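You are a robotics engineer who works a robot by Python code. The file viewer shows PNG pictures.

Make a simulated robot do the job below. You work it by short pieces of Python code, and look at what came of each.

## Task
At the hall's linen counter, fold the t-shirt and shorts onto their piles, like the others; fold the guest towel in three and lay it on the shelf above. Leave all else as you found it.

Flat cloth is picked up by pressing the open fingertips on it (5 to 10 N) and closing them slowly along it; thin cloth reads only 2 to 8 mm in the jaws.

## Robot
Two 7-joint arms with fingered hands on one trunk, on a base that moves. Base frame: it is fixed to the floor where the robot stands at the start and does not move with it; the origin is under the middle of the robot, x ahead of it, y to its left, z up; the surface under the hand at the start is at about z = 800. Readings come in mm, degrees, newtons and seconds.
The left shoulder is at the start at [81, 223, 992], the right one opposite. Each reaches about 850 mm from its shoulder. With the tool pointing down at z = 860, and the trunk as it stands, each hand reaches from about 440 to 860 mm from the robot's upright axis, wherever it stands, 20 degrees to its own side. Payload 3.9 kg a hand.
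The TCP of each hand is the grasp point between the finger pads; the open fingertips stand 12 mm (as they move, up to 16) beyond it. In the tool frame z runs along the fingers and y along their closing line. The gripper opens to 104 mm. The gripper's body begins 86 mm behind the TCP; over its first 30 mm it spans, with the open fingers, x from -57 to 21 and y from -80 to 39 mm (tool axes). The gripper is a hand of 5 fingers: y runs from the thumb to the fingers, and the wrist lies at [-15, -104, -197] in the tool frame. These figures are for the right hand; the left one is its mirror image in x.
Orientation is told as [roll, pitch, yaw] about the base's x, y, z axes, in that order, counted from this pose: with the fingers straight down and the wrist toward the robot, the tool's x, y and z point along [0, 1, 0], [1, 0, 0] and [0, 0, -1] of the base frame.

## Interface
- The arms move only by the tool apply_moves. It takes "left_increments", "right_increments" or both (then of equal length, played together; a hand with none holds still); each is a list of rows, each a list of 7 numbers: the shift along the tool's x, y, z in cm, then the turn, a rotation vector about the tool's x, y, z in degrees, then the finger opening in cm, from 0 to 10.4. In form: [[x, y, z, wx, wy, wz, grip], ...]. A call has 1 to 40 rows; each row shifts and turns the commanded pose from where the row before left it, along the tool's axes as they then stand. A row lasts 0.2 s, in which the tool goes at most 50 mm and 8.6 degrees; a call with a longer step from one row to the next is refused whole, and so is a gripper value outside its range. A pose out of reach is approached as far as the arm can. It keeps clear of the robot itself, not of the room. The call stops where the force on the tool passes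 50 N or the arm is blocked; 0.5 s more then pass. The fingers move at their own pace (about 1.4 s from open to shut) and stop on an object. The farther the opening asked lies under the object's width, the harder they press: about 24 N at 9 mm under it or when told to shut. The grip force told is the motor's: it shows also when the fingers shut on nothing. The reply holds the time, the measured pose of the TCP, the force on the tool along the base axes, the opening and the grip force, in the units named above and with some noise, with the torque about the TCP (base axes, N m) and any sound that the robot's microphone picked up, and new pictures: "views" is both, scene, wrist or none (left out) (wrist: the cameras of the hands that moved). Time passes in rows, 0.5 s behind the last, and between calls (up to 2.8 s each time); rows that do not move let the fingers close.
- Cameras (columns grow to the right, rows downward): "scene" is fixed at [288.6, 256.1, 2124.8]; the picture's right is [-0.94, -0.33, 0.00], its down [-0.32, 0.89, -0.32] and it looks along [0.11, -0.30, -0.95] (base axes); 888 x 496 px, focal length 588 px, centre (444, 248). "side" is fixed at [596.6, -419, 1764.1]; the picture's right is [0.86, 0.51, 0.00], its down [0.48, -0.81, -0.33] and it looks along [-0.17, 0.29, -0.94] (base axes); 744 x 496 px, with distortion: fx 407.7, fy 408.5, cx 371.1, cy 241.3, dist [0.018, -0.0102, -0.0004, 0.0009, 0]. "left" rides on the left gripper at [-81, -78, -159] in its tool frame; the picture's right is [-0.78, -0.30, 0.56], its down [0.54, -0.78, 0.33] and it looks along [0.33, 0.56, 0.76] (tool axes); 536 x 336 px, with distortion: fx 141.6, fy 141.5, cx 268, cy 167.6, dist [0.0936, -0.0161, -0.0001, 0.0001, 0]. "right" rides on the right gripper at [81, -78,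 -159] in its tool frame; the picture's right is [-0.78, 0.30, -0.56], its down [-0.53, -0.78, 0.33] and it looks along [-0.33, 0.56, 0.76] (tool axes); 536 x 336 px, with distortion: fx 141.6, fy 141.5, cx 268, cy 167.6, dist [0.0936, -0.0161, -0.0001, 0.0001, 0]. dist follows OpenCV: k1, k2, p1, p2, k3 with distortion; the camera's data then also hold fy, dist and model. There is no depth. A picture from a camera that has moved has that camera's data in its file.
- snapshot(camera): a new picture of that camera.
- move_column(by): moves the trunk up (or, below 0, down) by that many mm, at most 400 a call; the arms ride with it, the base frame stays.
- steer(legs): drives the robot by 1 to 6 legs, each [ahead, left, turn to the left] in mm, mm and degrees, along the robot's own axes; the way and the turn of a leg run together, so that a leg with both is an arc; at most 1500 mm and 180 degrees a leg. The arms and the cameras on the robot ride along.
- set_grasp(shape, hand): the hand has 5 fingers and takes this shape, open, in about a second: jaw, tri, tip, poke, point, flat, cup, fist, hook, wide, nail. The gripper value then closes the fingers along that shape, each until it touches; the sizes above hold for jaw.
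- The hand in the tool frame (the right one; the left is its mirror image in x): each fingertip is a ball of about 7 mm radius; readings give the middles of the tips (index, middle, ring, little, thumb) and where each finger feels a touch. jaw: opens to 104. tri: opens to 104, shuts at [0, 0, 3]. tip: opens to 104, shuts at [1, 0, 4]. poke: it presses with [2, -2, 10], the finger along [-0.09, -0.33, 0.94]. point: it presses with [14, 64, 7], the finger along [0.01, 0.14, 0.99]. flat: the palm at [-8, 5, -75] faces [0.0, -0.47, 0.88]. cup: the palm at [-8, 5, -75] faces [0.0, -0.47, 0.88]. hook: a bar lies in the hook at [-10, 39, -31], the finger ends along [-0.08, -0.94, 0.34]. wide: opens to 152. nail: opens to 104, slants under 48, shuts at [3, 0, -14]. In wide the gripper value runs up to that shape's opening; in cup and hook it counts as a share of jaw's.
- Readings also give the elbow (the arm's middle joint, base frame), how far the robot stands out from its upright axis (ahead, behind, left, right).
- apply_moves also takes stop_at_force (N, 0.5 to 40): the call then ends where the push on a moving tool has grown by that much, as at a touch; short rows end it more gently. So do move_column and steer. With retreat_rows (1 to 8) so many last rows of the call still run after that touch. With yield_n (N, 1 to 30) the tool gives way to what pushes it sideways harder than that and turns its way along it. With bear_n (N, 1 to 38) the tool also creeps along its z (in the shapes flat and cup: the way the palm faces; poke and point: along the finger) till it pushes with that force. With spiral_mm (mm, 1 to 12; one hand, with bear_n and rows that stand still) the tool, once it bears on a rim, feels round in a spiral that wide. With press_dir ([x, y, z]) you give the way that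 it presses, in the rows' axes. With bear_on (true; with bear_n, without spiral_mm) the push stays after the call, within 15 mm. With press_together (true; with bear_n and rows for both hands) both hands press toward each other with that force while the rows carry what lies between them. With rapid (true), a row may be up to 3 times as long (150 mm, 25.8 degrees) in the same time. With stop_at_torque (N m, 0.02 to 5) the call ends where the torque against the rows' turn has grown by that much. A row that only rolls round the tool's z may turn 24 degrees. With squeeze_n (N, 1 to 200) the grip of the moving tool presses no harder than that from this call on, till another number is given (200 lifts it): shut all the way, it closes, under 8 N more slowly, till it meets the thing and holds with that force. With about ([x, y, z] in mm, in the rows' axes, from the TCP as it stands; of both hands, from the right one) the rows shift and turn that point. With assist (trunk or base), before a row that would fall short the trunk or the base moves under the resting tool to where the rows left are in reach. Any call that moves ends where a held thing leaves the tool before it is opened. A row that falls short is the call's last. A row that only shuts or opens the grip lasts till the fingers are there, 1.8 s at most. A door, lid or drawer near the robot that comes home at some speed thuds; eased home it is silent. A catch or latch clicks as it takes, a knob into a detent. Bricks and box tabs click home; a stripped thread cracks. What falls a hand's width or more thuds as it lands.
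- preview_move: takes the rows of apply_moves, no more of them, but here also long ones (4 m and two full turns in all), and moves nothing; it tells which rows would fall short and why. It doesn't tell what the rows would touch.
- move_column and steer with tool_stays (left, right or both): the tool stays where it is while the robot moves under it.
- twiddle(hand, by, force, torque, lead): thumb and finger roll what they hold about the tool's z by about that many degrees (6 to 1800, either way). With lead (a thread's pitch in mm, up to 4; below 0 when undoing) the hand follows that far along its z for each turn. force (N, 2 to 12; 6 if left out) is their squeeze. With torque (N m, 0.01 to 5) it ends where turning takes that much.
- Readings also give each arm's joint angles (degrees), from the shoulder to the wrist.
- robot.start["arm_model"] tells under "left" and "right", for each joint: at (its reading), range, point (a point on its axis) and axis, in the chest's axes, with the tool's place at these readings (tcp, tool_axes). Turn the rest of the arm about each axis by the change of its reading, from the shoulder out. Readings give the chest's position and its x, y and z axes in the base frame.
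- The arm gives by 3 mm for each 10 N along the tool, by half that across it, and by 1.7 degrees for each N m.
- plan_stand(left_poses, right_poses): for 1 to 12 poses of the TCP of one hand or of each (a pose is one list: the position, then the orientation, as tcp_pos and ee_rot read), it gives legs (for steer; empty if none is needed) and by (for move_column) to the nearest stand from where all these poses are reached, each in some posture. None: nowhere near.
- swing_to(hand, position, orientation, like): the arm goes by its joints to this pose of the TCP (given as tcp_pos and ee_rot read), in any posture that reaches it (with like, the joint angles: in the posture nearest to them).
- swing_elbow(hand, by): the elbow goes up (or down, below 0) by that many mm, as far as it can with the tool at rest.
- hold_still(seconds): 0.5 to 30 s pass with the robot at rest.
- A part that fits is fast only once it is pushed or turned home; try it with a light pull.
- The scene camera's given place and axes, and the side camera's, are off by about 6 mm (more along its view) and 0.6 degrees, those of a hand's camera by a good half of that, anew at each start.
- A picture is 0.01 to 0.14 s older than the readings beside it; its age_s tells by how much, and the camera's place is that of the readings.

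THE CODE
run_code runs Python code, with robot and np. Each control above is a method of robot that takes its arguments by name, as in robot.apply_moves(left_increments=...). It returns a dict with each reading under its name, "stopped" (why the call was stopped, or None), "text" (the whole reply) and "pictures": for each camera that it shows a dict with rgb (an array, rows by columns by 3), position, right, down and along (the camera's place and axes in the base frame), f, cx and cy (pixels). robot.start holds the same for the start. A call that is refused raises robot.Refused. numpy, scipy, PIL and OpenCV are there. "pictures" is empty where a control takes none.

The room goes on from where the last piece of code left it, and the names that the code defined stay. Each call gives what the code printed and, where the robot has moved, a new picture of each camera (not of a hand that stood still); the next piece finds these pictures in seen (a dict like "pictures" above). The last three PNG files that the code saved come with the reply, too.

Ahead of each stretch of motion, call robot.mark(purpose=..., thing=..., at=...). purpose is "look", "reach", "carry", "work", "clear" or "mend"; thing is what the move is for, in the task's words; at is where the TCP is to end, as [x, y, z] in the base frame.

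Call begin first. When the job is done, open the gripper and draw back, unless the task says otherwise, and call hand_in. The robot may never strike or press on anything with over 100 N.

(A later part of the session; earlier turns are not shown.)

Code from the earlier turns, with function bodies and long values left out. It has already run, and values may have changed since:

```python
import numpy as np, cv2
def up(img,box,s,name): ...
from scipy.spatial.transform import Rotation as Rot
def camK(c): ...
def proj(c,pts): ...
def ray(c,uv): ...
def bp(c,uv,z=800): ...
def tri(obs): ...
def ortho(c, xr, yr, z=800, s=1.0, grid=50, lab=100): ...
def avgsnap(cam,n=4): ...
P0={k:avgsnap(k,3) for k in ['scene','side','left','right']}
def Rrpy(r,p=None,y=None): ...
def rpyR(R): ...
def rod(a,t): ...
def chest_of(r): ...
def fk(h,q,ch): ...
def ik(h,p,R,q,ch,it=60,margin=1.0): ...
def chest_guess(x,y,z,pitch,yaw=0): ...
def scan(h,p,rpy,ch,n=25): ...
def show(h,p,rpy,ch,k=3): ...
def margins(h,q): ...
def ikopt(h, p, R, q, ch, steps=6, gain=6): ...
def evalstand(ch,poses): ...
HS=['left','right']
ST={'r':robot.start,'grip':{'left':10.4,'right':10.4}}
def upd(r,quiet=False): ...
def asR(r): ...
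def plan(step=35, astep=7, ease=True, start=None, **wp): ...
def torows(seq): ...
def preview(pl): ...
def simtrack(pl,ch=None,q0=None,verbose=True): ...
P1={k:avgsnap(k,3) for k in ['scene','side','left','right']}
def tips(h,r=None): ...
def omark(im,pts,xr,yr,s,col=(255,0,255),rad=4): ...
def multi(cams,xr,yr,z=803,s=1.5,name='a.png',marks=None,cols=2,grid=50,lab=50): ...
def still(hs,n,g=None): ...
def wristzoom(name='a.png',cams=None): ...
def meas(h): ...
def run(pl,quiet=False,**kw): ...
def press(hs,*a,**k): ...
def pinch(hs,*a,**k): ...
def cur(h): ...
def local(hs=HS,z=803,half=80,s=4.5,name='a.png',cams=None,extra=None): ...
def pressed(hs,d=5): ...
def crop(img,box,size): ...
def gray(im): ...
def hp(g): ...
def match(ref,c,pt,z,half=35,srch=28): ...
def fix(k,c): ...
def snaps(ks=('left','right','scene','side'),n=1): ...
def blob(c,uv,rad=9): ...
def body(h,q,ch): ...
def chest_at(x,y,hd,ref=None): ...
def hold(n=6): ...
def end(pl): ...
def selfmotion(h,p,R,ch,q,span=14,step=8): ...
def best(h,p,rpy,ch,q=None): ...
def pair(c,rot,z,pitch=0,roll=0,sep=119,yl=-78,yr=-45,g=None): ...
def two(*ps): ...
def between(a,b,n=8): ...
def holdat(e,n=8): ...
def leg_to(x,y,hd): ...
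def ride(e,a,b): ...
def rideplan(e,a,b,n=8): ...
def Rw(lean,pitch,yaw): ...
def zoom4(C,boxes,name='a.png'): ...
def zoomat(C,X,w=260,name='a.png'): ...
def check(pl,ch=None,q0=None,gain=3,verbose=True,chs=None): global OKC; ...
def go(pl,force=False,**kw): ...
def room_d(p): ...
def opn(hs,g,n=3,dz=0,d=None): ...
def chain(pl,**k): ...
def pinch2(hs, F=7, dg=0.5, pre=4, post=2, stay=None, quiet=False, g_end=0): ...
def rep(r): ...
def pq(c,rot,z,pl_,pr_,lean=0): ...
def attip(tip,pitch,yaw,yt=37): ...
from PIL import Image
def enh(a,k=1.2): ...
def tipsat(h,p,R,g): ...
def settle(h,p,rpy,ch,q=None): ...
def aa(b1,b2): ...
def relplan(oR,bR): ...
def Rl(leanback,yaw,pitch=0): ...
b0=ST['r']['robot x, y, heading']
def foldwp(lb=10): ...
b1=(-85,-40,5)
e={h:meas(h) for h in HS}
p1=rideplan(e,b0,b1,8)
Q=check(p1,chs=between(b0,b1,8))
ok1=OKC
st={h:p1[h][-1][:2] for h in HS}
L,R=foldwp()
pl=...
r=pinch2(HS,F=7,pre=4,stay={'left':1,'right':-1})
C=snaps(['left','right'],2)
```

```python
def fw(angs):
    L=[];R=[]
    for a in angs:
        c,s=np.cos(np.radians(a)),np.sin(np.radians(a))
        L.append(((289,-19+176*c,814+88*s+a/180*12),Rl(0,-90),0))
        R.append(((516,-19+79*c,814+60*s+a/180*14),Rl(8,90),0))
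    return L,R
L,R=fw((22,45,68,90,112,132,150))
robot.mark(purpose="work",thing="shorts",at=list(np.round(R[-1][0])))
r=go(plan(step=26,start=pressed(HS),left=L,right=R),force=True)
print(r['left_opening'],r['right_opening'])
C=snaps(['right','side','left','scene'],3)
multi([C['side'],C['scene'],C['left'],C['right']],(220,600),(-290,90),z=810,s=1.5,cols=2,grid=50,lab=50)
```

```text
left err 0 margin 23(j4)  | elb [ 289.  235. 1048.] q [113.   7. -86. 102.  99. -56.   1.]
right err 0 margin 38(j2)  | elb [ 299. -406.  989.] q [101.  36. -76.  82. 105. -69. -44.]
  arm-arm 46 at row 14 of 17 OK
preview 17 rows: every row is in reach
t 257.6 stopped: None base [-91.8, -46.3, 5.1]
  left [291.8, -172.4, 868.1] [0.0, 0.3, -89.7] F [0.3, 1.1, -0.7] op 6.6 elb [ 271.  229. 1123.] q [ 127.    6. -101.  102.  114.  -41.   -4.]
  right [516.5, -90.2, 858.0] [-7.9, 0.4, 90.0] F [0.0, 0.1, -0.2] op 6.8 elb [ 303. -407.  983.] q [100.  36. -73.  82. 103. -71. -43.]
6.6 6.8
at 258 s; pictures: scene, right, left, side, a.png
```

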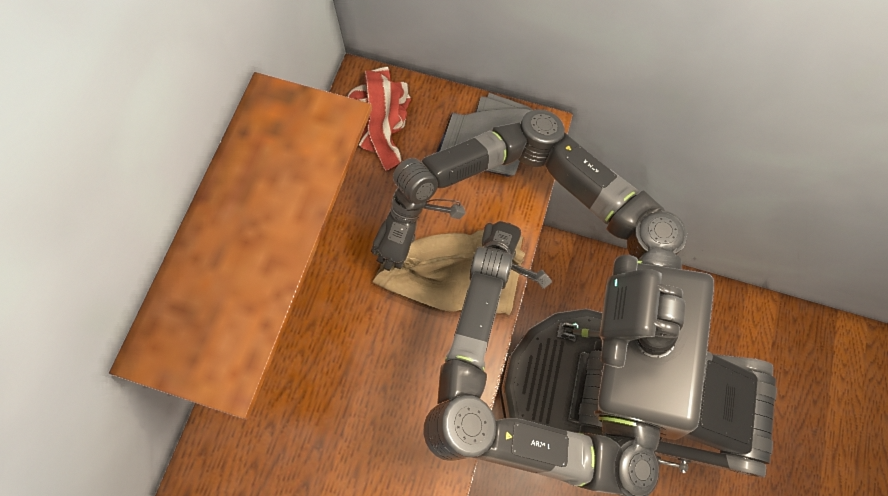

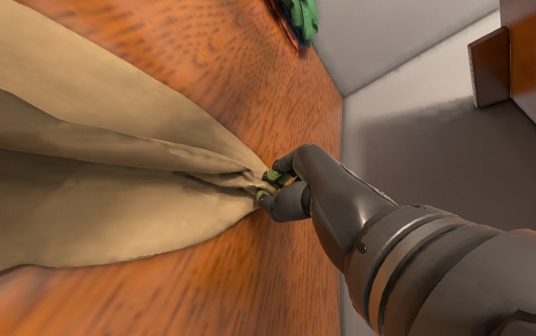

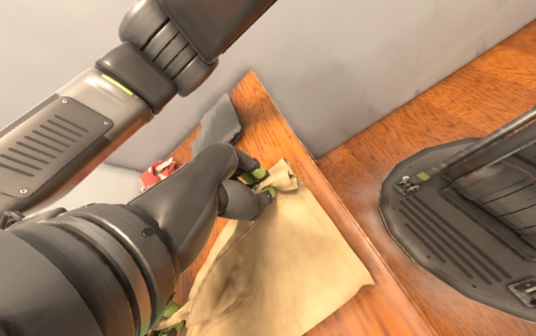

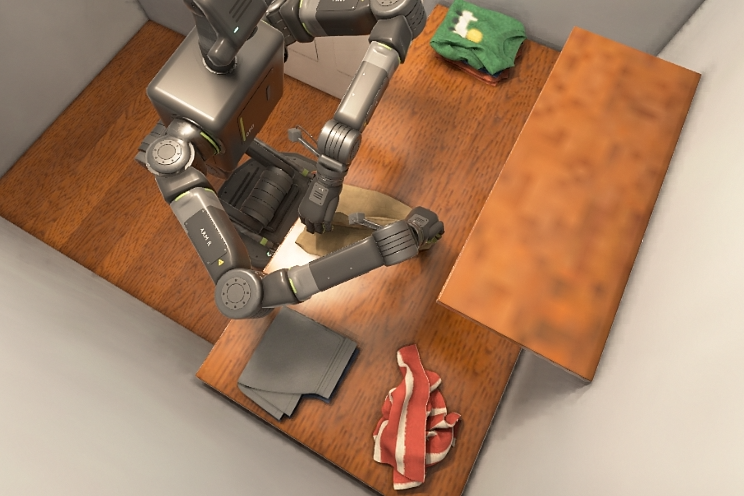

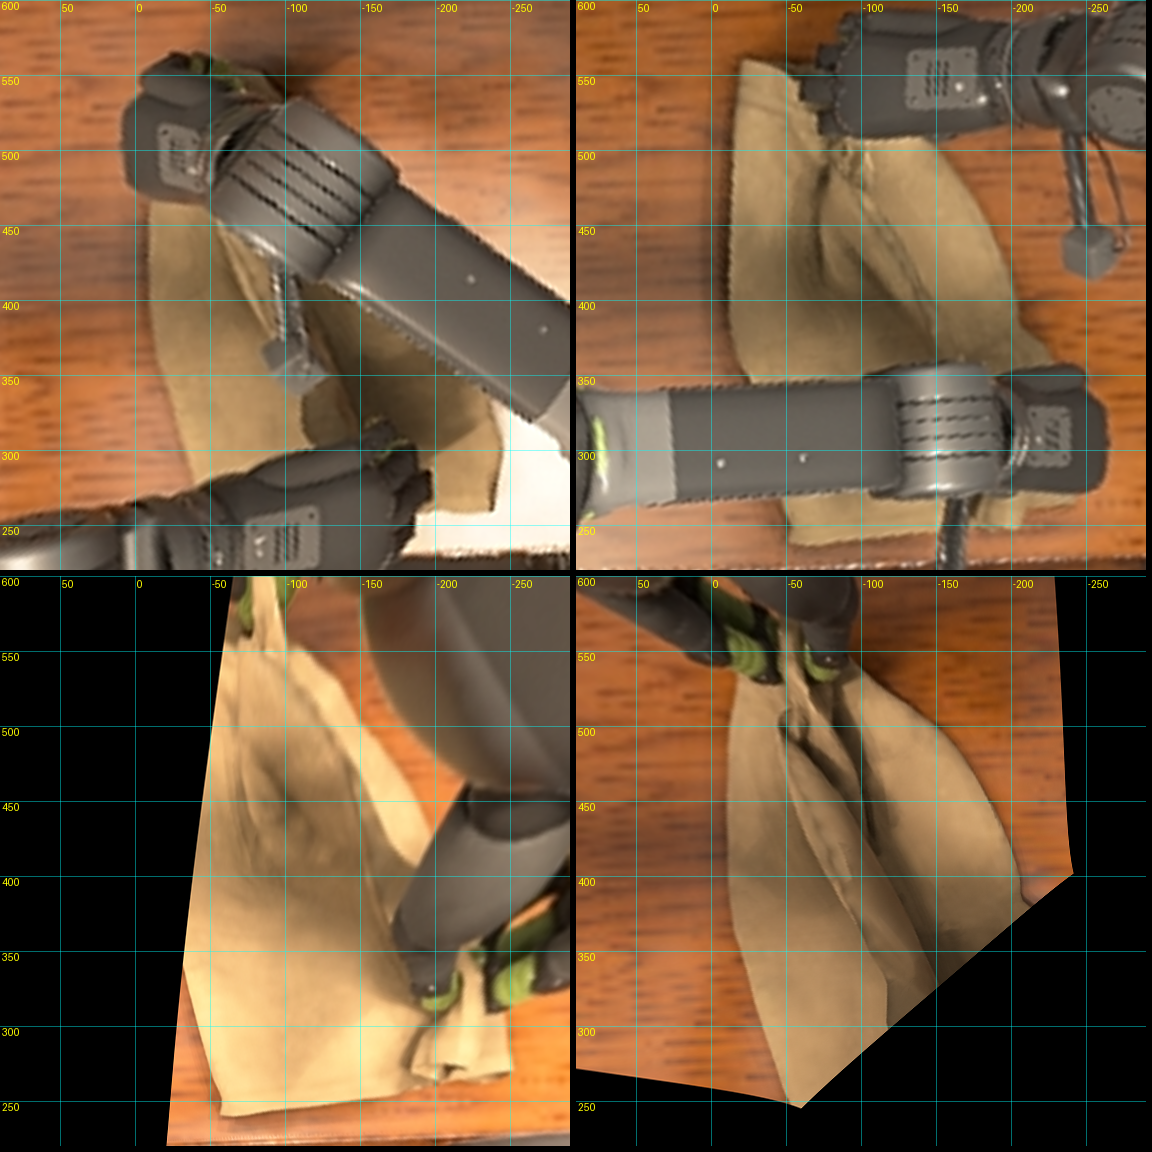

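```python
RL=Rl(0,-90,8);RR=Rl(8,90,-15)
pL=np.array([293,-200,826.]);pR=np.array([516,-106,829.])
pl=plan(step=15,left=[(pL,RL,0)],right=[(pR,RR,0)])
u=np.array([0,-1.,0])
for f in (0.35,0.7,1,1):
    pl['left'].append((pL+u*13*f+[0,0,2*f],RL,round(3.2*f,2)));pl['right'].append((pR+u*13*f+[0,0,1*f],RR,round(3.2*f,2)))
pl=chain(pl,step=16,left=[(pL+u*58+[0,0,0],Rl(0,-90,0),3.2),(pL+u*68+[0,0,25],Rl(0,-88,0),3.2),(pL+u*62+[0,0,55],Rl(0,-85,0),3.2)],
        right=[(pR+u*62+[-6,0,-3],Rl(8,85,-5),3.2),(pR+u*75+[-10,0,22],Rl(8,78,-5),3.2),(pR+u*70+[-10,0,50],Rl(8,68,-5),3.2)])
robot.mark(purpose="work",thing="shorts",at=list(pR))
r=go(pl)
if r:
    C=snaps(['right','side','left','scene'],3)
    multi([C['side'],C['scene'],C['left'],C['right']],(220,600),(-290,90),z=815,s=1.5,cols=2,grid=50,lab=50)
```

```text
left err 0 margin 13(j2)  | elb [ 289.  145. 1055.] q [114.  -9. -85.  87.  95. -57.   8.]
right err 0 margin 45(j6) rw 35(b16 r18) pile 45(b16 r9) | elb [ 236. -492.  974.] q [ 96.  54. -67.  97.  98. -62. -25.]
  arm-arm 12 at row 18 of 19 OK
preview 19 rows: every row is in reach
t 262.6 stopped: None base [-91.8, -46.3, 5.1]
  left [293.4, -262.1, 880.4] [-0.1, 0.1, -85.0] F [-0.5, 0.2, 0.3] op 32.6 elb [ 284.  147. 1080.] q [119.  -8. -90.  88. 100. -52.   8.]
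  right [505.0, -176.1, 877.8] [-7.6, -7.9, 68.6] F [-0.1, -0.2, -0.1] op 31.7 elb [ 234. -497.  981.] q [ 97.  55. -70.  98.  98. -61. -24.]
at 263 s; pictures: scene, right, left, side, a.png
```

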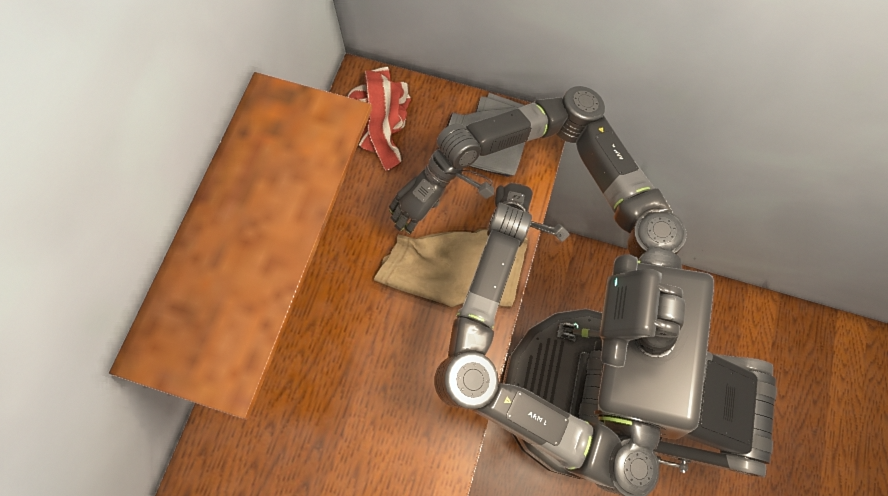

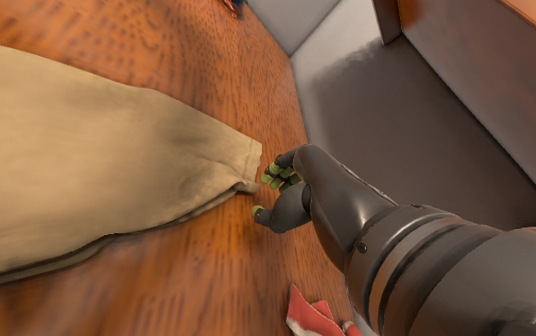

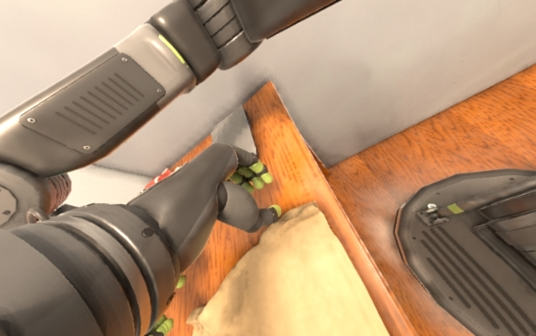

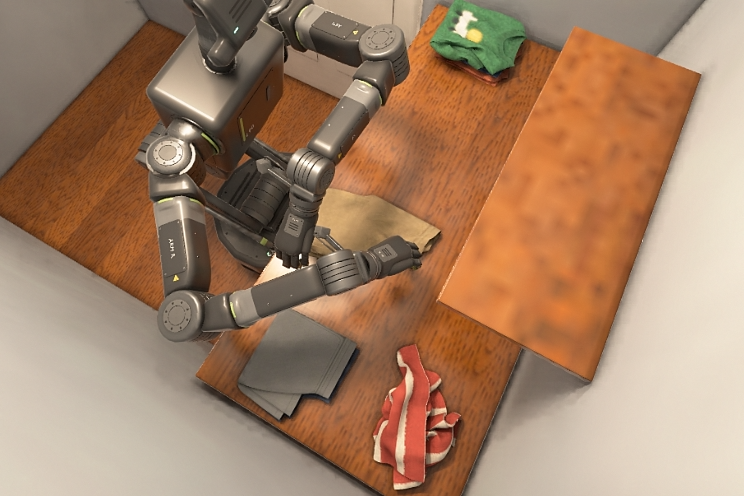

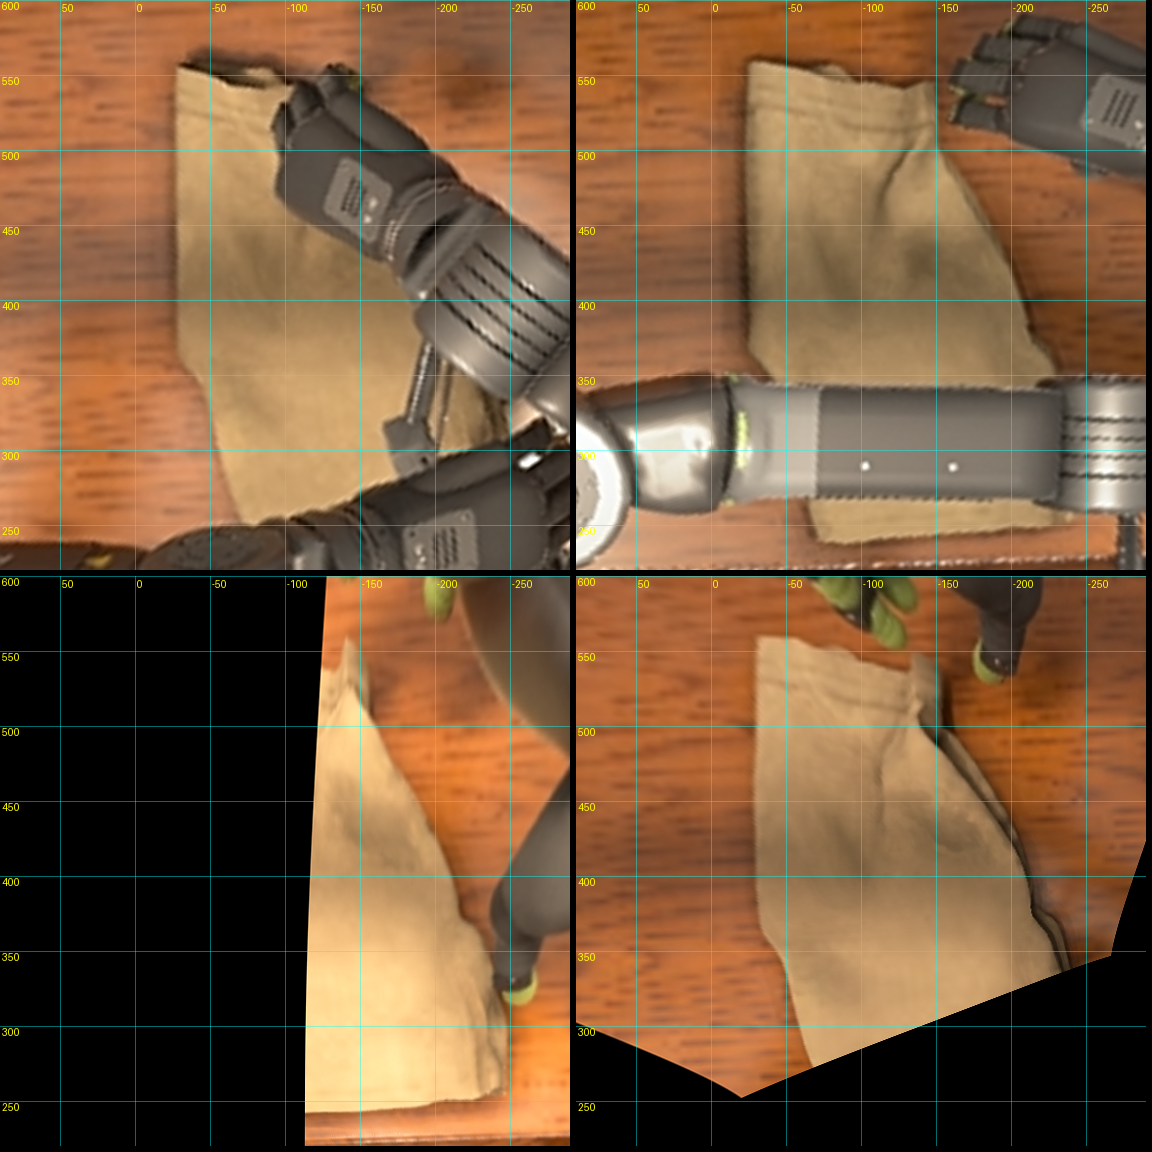

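```python
multi([P1['side'] if False else C['side'],fix('scene',P0['scene'])],(300,570),(-620,-340),z=815,s=2.8,cols=2,grid=25,lab=50)
```

```text
at 263 s; pictures: a.png
```

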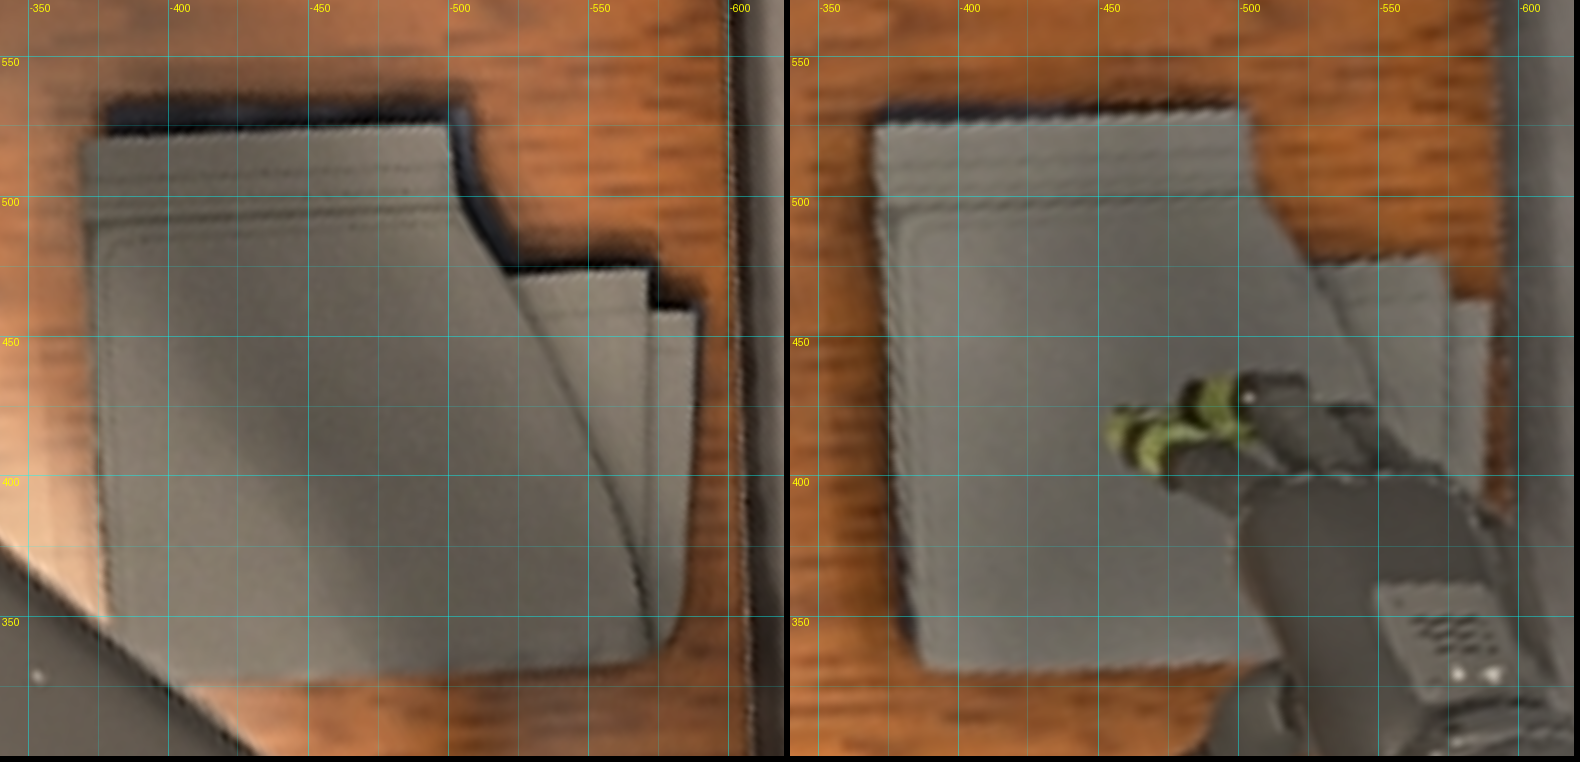

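```python
b0=ST['r']['robot x, y, heading']
pl0=plan(left=[((300,-120,925),(0,0,-65),3.2),((350,170,940),(0,-5,-25),3.2)],right=[((520,-140,875),Rl(4,45,-3),4.4),((530,-88,848),(0,0,-6),4.4)])
Q0=check(pl0);e=end(pl0)
def slay(yy=-429,pit=-15):
    return [((520,-88,900),(0,-3,-4),0),((500,-130,1060),(0,-12,0),0),((505,-280,1125),(0,-20,2),0),((525,yy,1115),(0,-25,2),0),((440,yy,1065),(0,-20,2),0),((335,yy,975),(0,-10,2),0),((400,yy,935),(0,-15,2),0),((470,yy,850),(0,pit,2),0)]
for b1 in [(-150,40,-22),(-120,60,-25),(-140,20,-15),(-100,60,-20),(-150,0,-25)]:
    print(b1)
    p1=rideplan(e,b0,b1,8);p1['right']=[(*e['right'],0)]*9
    Q=check(p1,chs=between(b0,b1,8),q0=Q0,verbose=False);print(OKC)
    pl=plan(start={'right':e['right']},right=slay())
    check(pl,ch=chest_at(*b1),q0=Q)
```

```text
left err 0 margin 15(j4)  | elb [  97.  485. 1045.] q [120.  64. -80. 129.  86. -71.  39.]
right err 0 margin 29(j6) rw 34(b16 r0) | elb [ 314. -374. 1027.] q [110.  29. -89.  96.  59. -86.  79.]
  arm-arm 5 at row 2 of 15 NOT OK
(-150, 40, -22)
True
right err 0 margin 15(j2) rw 29(b16 r23) | elb [  19. -469.  968.] q [ 97.  39. -73.  70.  74. -48.   7.]
  arm-arm 30 at row 0 of 30 OK
(-120, 60, -25)
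False
right err 0 margin 18(j2) rw 45(b16 r23) | elb [  19. -459.  967.] q [ 96.  39. -73.  72.  77. -48.   5.]
  arm-arm 1 at row 0 of 30 NOT OK
(-140, 20, -15)
True
right err 0 margin 26(j2) rw 3(b16 r23) | elb [  24. -507.  971.] q [ 96.  52. -74.  83.  70. -48.  17.]
  arm-arm 56 at row 0 of 30 NOT OK
(-100, 60, -20)
True
right err 0 margin 30(j2) rw 38(b16 r23) | elb [  20. -478.  968.] q [ 95.  52. -73.  82.  75. -48.  10.]
  arm-arm 23 at row 0 of 30 OK
(-150, 0, -25)
False
right err 0 margin 3(j2) rw -3(b16 r23) | elb [  22. -498.  973.] q [ 98.  33. -77.  72.  70. -47.  15.]
  arm-arm -7 at row 0 of 30 NOT OK
at 263 s; pictures: none, as the robot has not moved
```

```python
b1=(-108,62,-19)
pl0=plan(left=[((290,-100,915),(0,0,-70),3.2),((380,230,950),(0,-8,-20),3.2)],right=[((520,-165,880),Rl(5,58,-5),4.6),((530,-88,850),(0,0,-6),4.6)])
Q0=check(pl0);ok=OKC;e=end(pl0)
p1=rideplan(e,b0,b1,8);p1['right']=[(*e['right'],0)]*9
Q=check(p1,chs=between(b0,b1,8),q0=Q0);ok&=OKC
pl=plan(start={'right':e['right']},right=slay())
check(pl,ch=chest_at(*b1),q0=Q);ok&=OKC
if ok:
    robot.mark(purpose="reach",thing="shorts",at=[530,-88,850])
    r=go(pl0,quiet=True)
    if r:
        r=upd(robot.steer(legs=[leg_to(*b1)],tool_stays='right'))
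        C=snaps(['right','side','scene'],3)
        local(['right'],z=818,half=80,s=4.5,name='a.png',cams=C)
```

```text
left err 0 margin 14(j4)  | elb [  67.  498. 1030.] q [117.  70. -77. 123.  85. -69.  31.]
right err 0 margin 29(j6) rw 33(b16 r0) | elb [ 314. -373. 1026.] q [110.  29. -89.  96.  59. -86.  78.]
  arm-arm 10 at row 0 of 17 OK
left err 0 margin 21(j4)  | elb [ 262.  493. 1024.] q [113.  70. -73. 123.  84. -71.  31.]
right err 0 margin 30(j2)  | elb [ 200. -295. 1030.] q [110.   7. -90.  71.  65. -71.  56.]
  arm-arm 57 at row 7 of 8 OK
right err 0 margin 30(j2) rw 41(b16 r23) | elb [  20. -475.  968.] q [ 95.  52. -73.  81.  76. -47.   9.]
  arm-arm 57 at row 0 of 30 OK
left err 0 margin 14(j4)  | elb [  67.  498. 1030.] q [117.  70. -77. 123.  85. -69.  31.]
right err 0 margin 29(j6) rw 33(b16 r0) | elb [ 314. -373. 1026.] q [110.  29. -89.  96.  59. -86.  78.]
  arm-arm 10 at row 0 of 17 OK
preview 17 rows: every row is in reach
t 271.1 stopped: None base [-107.3, 65.8, -18.9]
  left [434.8, 127.9, 950.5] [0.2, -8.2, -44.0] F [-0.2, -0.2, -0.8] op 32.6 elb [ 243.  502. 1051.] q [132.  71. -94. 123.  87. -64.  32.]
  right [532.9, -84.0, 849.9] [-0.1, 0.0, -6.0] F [-0.1, 0.7, 0.9] op 45.2 elb [ 203. -290. 1007.] q [105.   6. -82.  71.  59. -75.  54.]
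at 271 s; pictures: scene, right, left, side, a.png
```

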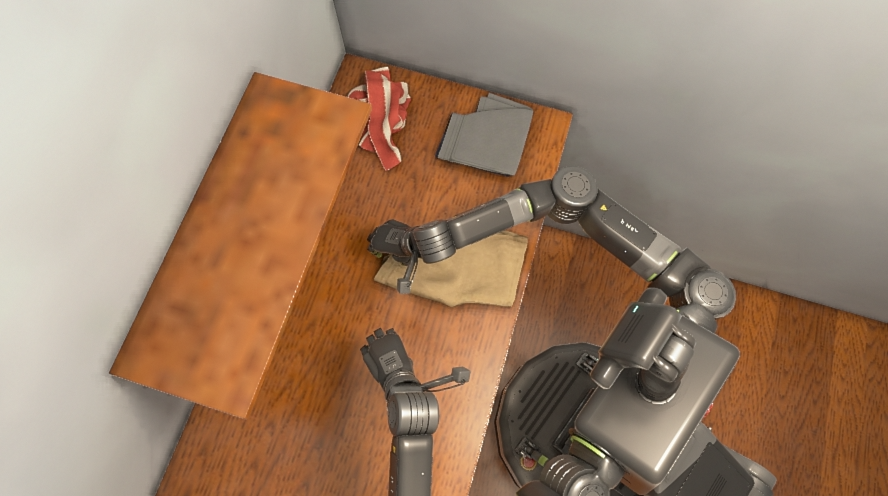

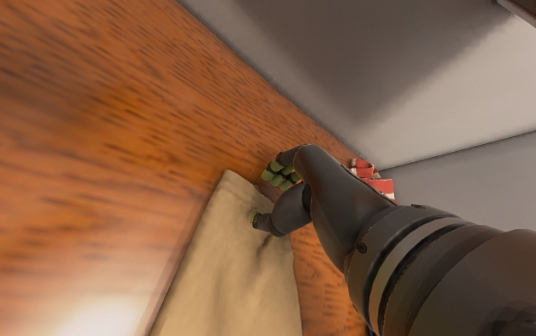

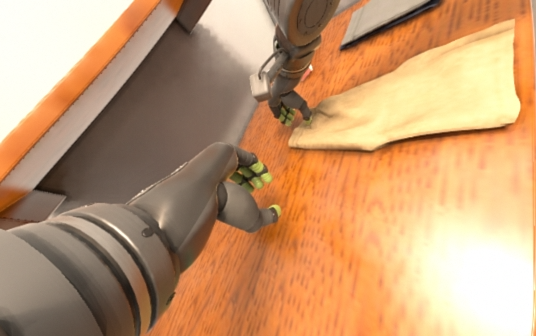

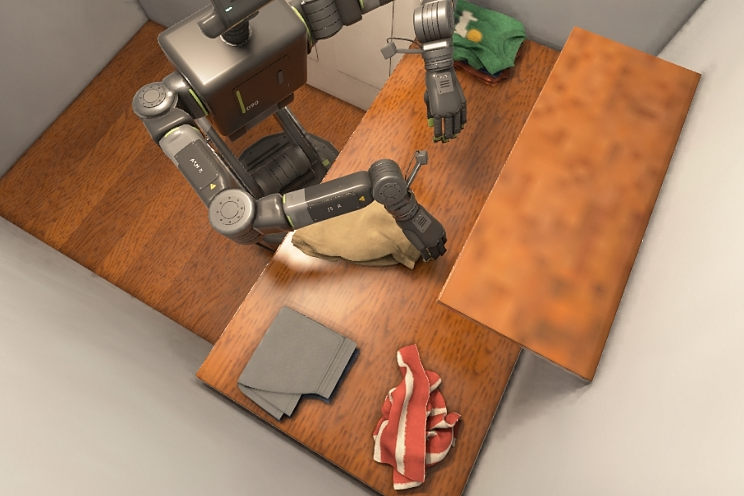

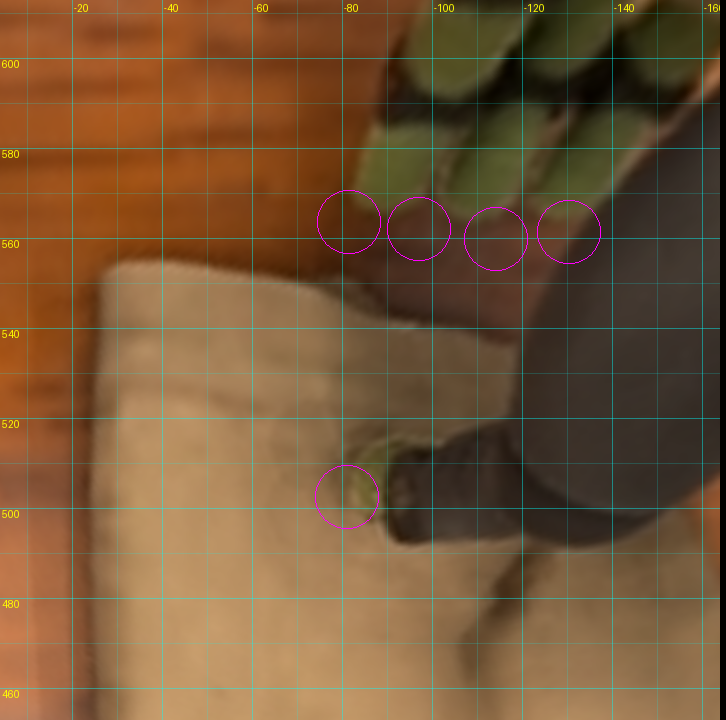

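```python
robot.mark(purpose="reach",thing="shorts",at=[529,-85,815])
r=go(plan(step=25,right=[((529,-85,822),(0,0,-3),5.4)]),force=True,quiet=True)
r=pinch(['right'],F=8)
print(r['right_opening'],r['right_gripper_force'])
robot.mark(purpose="carry",thing="shorts",at=[505,-95,950])
r=go(plan(step=25,start=pressed(['right']),right=[((525,-86,865),(0,-2,-3),0),((505,-95,950),(0,-8,-2),0)]),force=True)
print(r['right_opening'])
C=snaps(['left','right'],2)
out=Image.new('RGB',(1600,720))
out.paste(crop(C['left']['rgb'],(230,0,530,270),(800,720)),(0,0))
out.paste(crop(C['right']['rgb'],(168,130,368,310),(800,720)),(800,0));out.save('b.png')
```

```text
right err 0 margin 30(j2)  | elb [ 200. -297.  994.] q [103.   8. -84.  73.  59. -71.  52.]
  arm-arm 65 at row 0 of 2 OK
preview 2 rows: every row is in reach
t 277.7 stopped: None base [-107.3, 65.7, -18.9]
  left [433.9, 128.0, 950.7] [0.3, -8.2, -44.0] F [0.0, 0.2, 0.0] op 32.6 elb [ 244.  503. 1052.] q [132.  71. -94. 123.  87. -64.  32.]
  right [527.9, -85.0, 812.6] [0.4, -0.3, -2.7] F [0.4, 0.7, 7.7] op 12.0 elb [ 199. -302.  980.] q [101.   8. -83.  73.  57. -71.  52.]
12.0 24.0
right err 0 margin 31(j2)  | elb [ 177. -326. 1064.] q [116.  14. -82.  83.  64. -75.  55.]
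  arm-arm 65 at row 2 of 8 OK
preview 8 rows: every row is in reach
t 279.9 stopped: None base [-107.3, 65.7, -18.9]
  left [434.3, 127.8, 950.5] [0.2, -8.2, -44.0] F [0.1, 0.0, 0.5] op 32.6 elb [ 245.  500. 1053.] q [132.  71. -94. 123.  87. -64.  32.]
  right [505.1, -96.1, 951.2] [-0.3, -7.6, -2.2] F [-0.6, 0.3, -0.5] op 6.7 elb [ 184. -323. 1044.] q [112.  13. -76.  83.  60. -80.  53.]
6.7
at 280 s; pictures: scene, right, side, b.png
```

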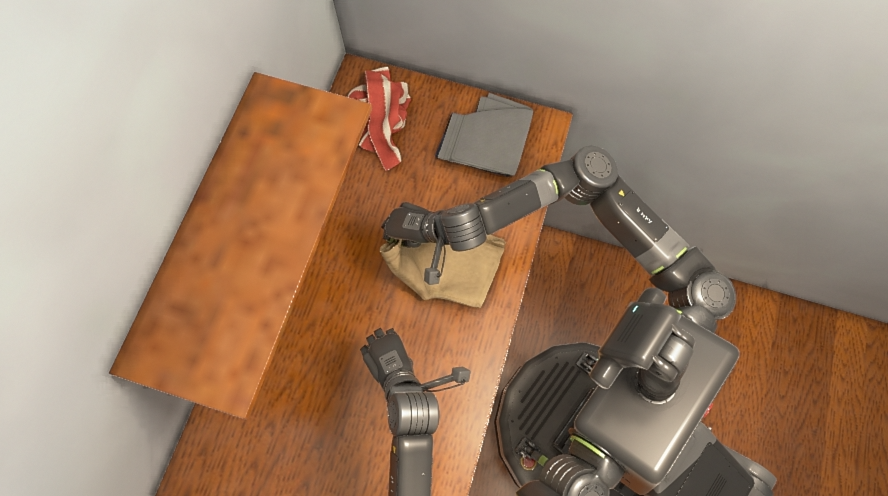

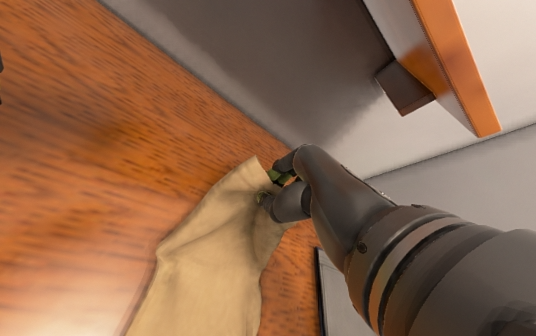

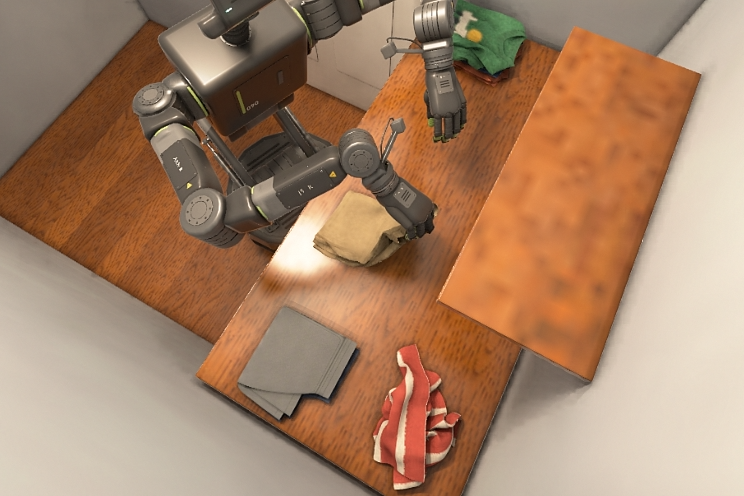

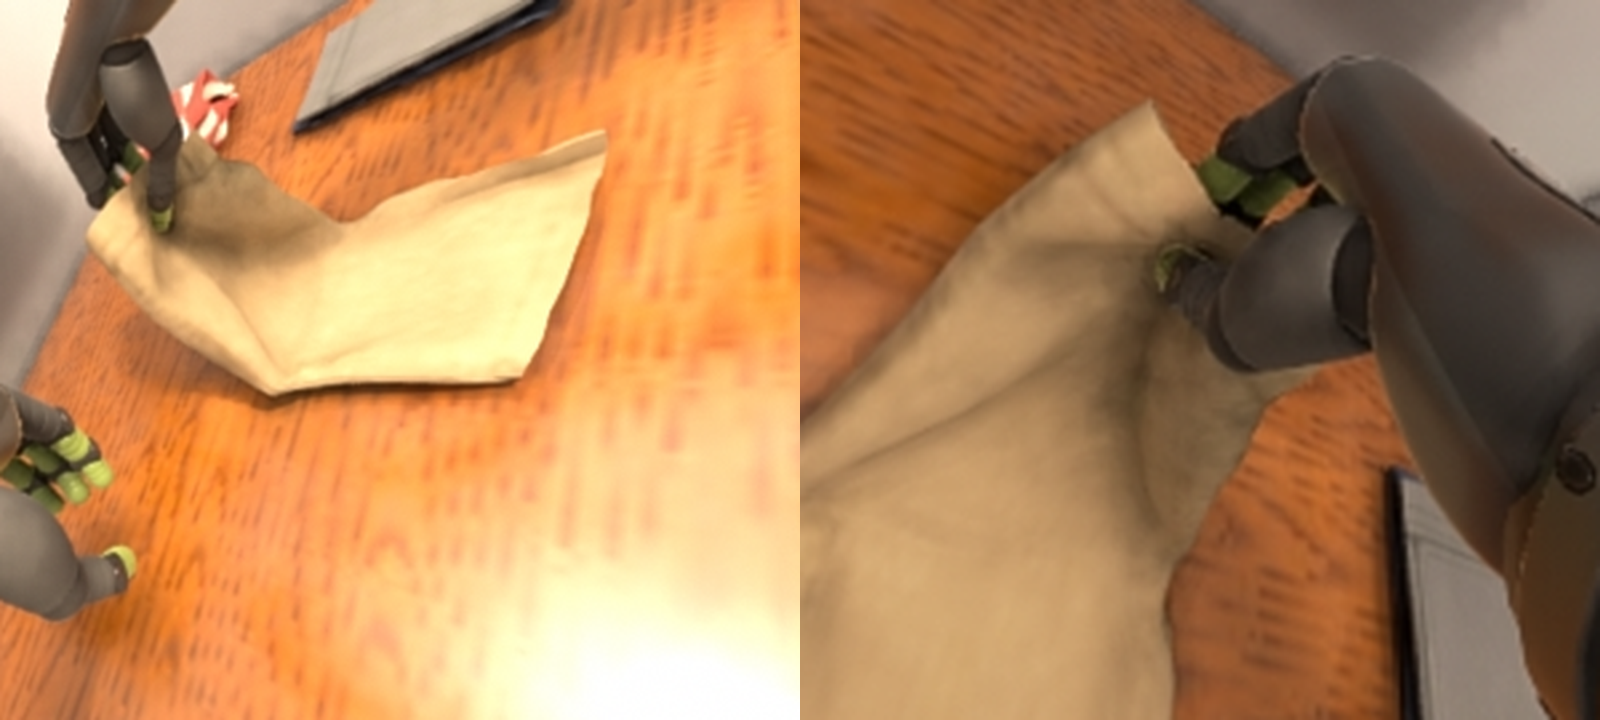

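```python
robot.mark(purpose="carry",thing="shorts",at=[515,-427,1108])
r=go(plan(step=26,right=[((490,-115,1060),(0,-12,0),0),((495,-250,1115),(0,-16,1),0),((515,-427,1108),(0,-16,2),0)]))
if r:
    print(r['right_opening'])
    robot.hold_still(seconds=0.5)
    C=snaps(['left','right','side','scene'],2)
    out=Image.new('RGB',(1700,600))
    out.paste(crop(C['left']['rgb'],(240,0,420,180),(600,600)),(0,0))
    out.paste(crop(C['right']['rgb'],(190,140,370,320),(550,550)),(600,0))
    out.paste(crop(C['scene']['rgb'],(370,10,550,190),(550,550)),(1150,0));out.save('b.png')
```

```text
right err 0 margin 35(j6)  | elb [ 112. -390. 1105.] q [124.  29. -68.  40.  85. -71.  -9.]
  arm-arm 114 at row 0 of 19 OK
preview 19 rows: every row is in reach
t 285.4 stopped: None base [-107.3, 65.7, -18.9]
  left [433.0, 126.5, 951.0] [0.3, -8.2, -44.0] F [-0.8, -0.4, -0.2] op 32.6 elb [ 243.  502. 1050.] q [132.  71. -93. 123.  88. -65.  32.]
  right [515.1, -424.8, 1108.0] [-0.1, -16.2, 1.9] F [-0.2, -0.1, -1.1] op 5.6 elb [ 118. -394. 1095.] q [123.  28. -61.  41.  79. -74.  -8.]
5.6
at 286 s; pictures: scene, right, side, b.png
```

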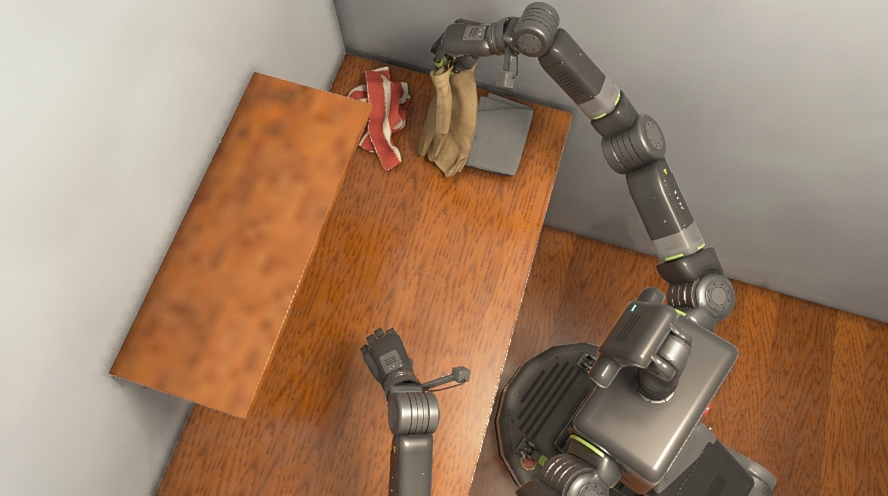

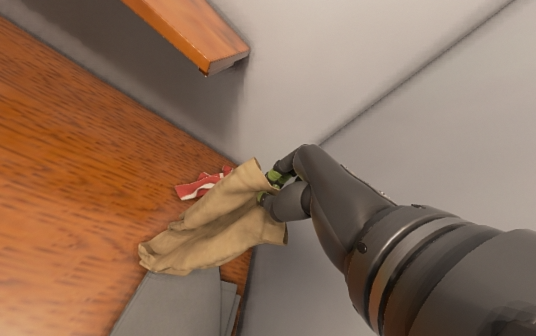

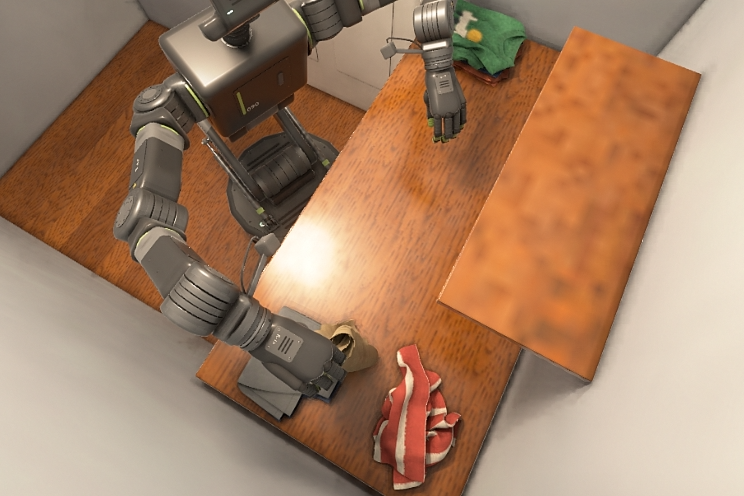

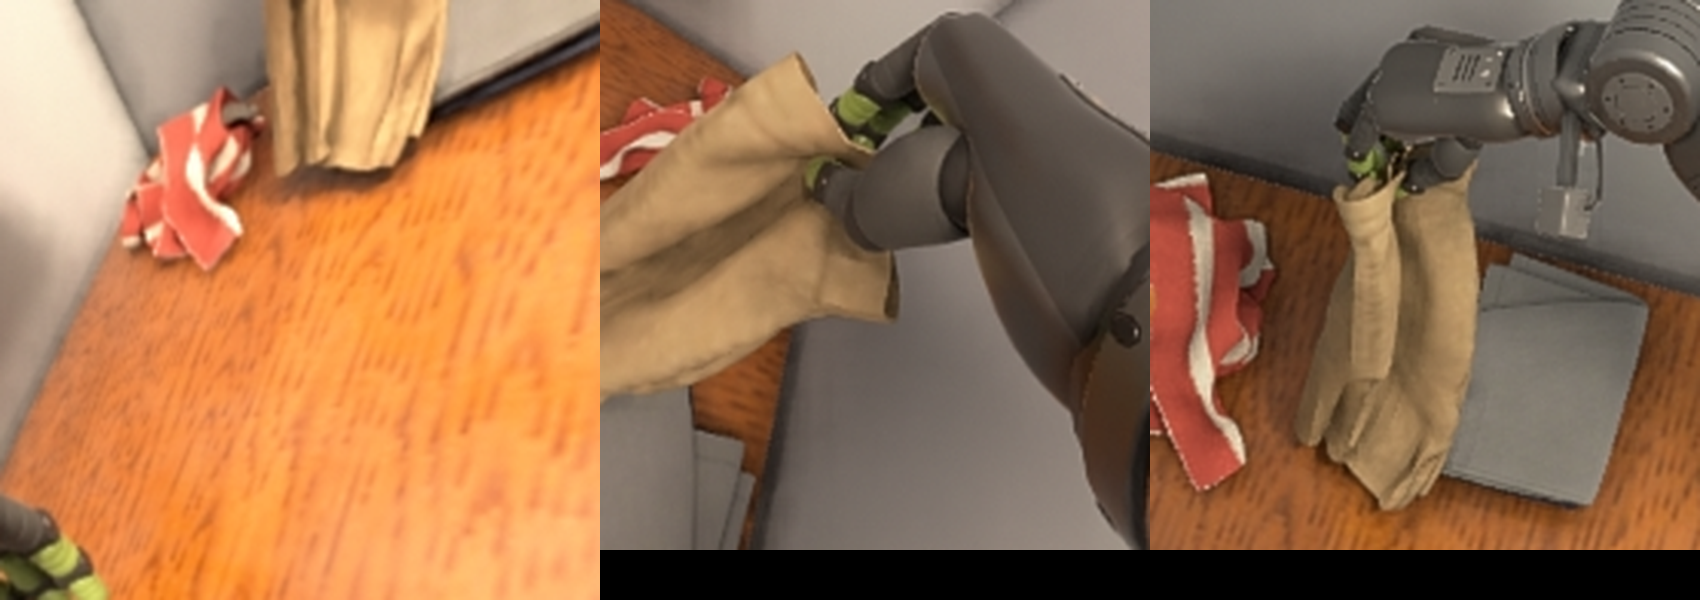

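```python
C=snaps(['left','right','side','scene'],8)
out=Image.new('RGB',(1700,1300))
out.paste(crop(C['scene']['rgb'],(400,50,500,190),(600,840)),(0,0))
out.paste(crop(C['side']['rgb'],(290,300,400,410),(550,550)),(600,0))
out.paste(crop(C['left']['rgb'],(305,0,385,70),(550,481)),(1150,0))
out.paste(crop(C['right']['rgb'],(125,145,305,285),(950,739)),(650,555));out.save('b.png')
```

```text
at 286 s; pictures: b.png
```

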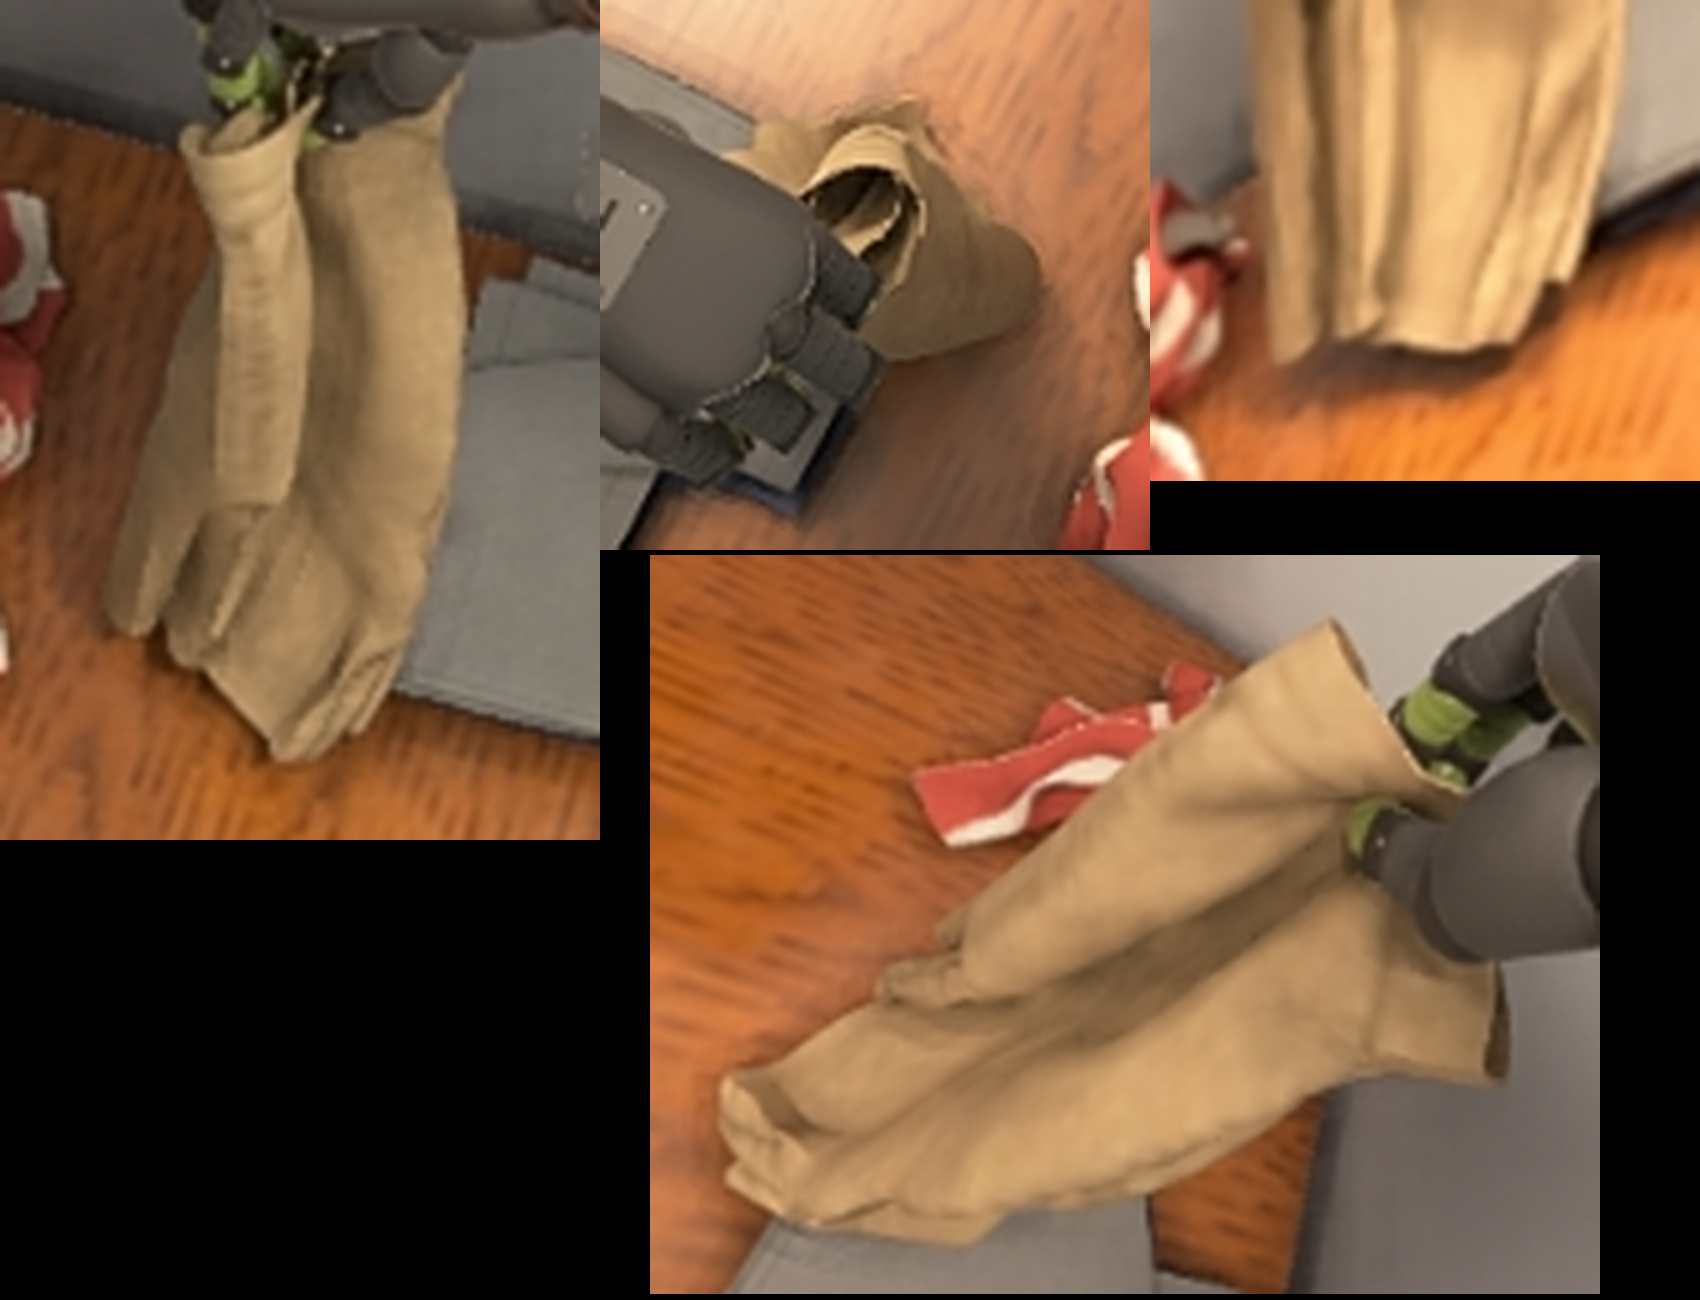

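```python
pl=plan(step=26,right=[((535,-300,1105),(0,-22,2),0),((548,-235,1062),(0,-25,2),0),((505,-165,1000),(0,-18,2),0),((440,-105,935),(0,-8,2),0)],
        left=[((434,150,950),(0,-8,-44),3.2),((434,170,950),(0,-8,-44),3.2),((430,190,945),(0,-8,-44),3.2),((425,205,940),(0,-8,-44),3.2)])
robot.mark(purpose="mend",thing="shorts",at=[440,-105,935])
r=go(pl)
if r:
    C=snaps(['left','right','side','scene'],3)
    out=Image.new('RGB',(1700,600))
    out.paste(crop(C['side']['rgb'],(330,170,490,330),(600,600)),(0,0))
    out.paste(crop(C['scene']['rgb'],(330,170,490,330),(550,550)),(600,0))
    out.paste(crop(C['right']['rgb'],(170,90,340,260),(550,550)),(1150,0));out.save('b.png')
```

```text
left err 0 margin 20(j4) lw 20(b16 r18) | elb [ 194.  545. 1005.] q [111.  84. -70. 124.  93. -69.  18.]
right err 0 margin 38(j6) shelf 39(b0 r8) | elb [ 148. -373. 1051.] q [115.  24. -80. 101.  64. -77.  59.]
  arm-arm 199 at row 18 of 19 OK
preview 19 rows: every row is in reach
t 290.4 stopped: None base [-107.3, 65.7, -18.9]
  left [426.1, 206.7, 939.1] [-0.1, -8.0, -44.0] F [0.9, 0.1, 0.5] op 32.6 elb [ 181.  545. 1012.] q [131.  85. -92. 124.  94. -66.  17.]
  right [435.9, -107.0, 935.4] [0.2, -7.7, 2.0] F [0.0, -0.4, -1.4] op 5.0 elb [ 154. -371. 1028.] q [109.  23. -74. 102.  60. -82.  57.]
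at 291 s; pictures: scene, right, left, side, b.png
```

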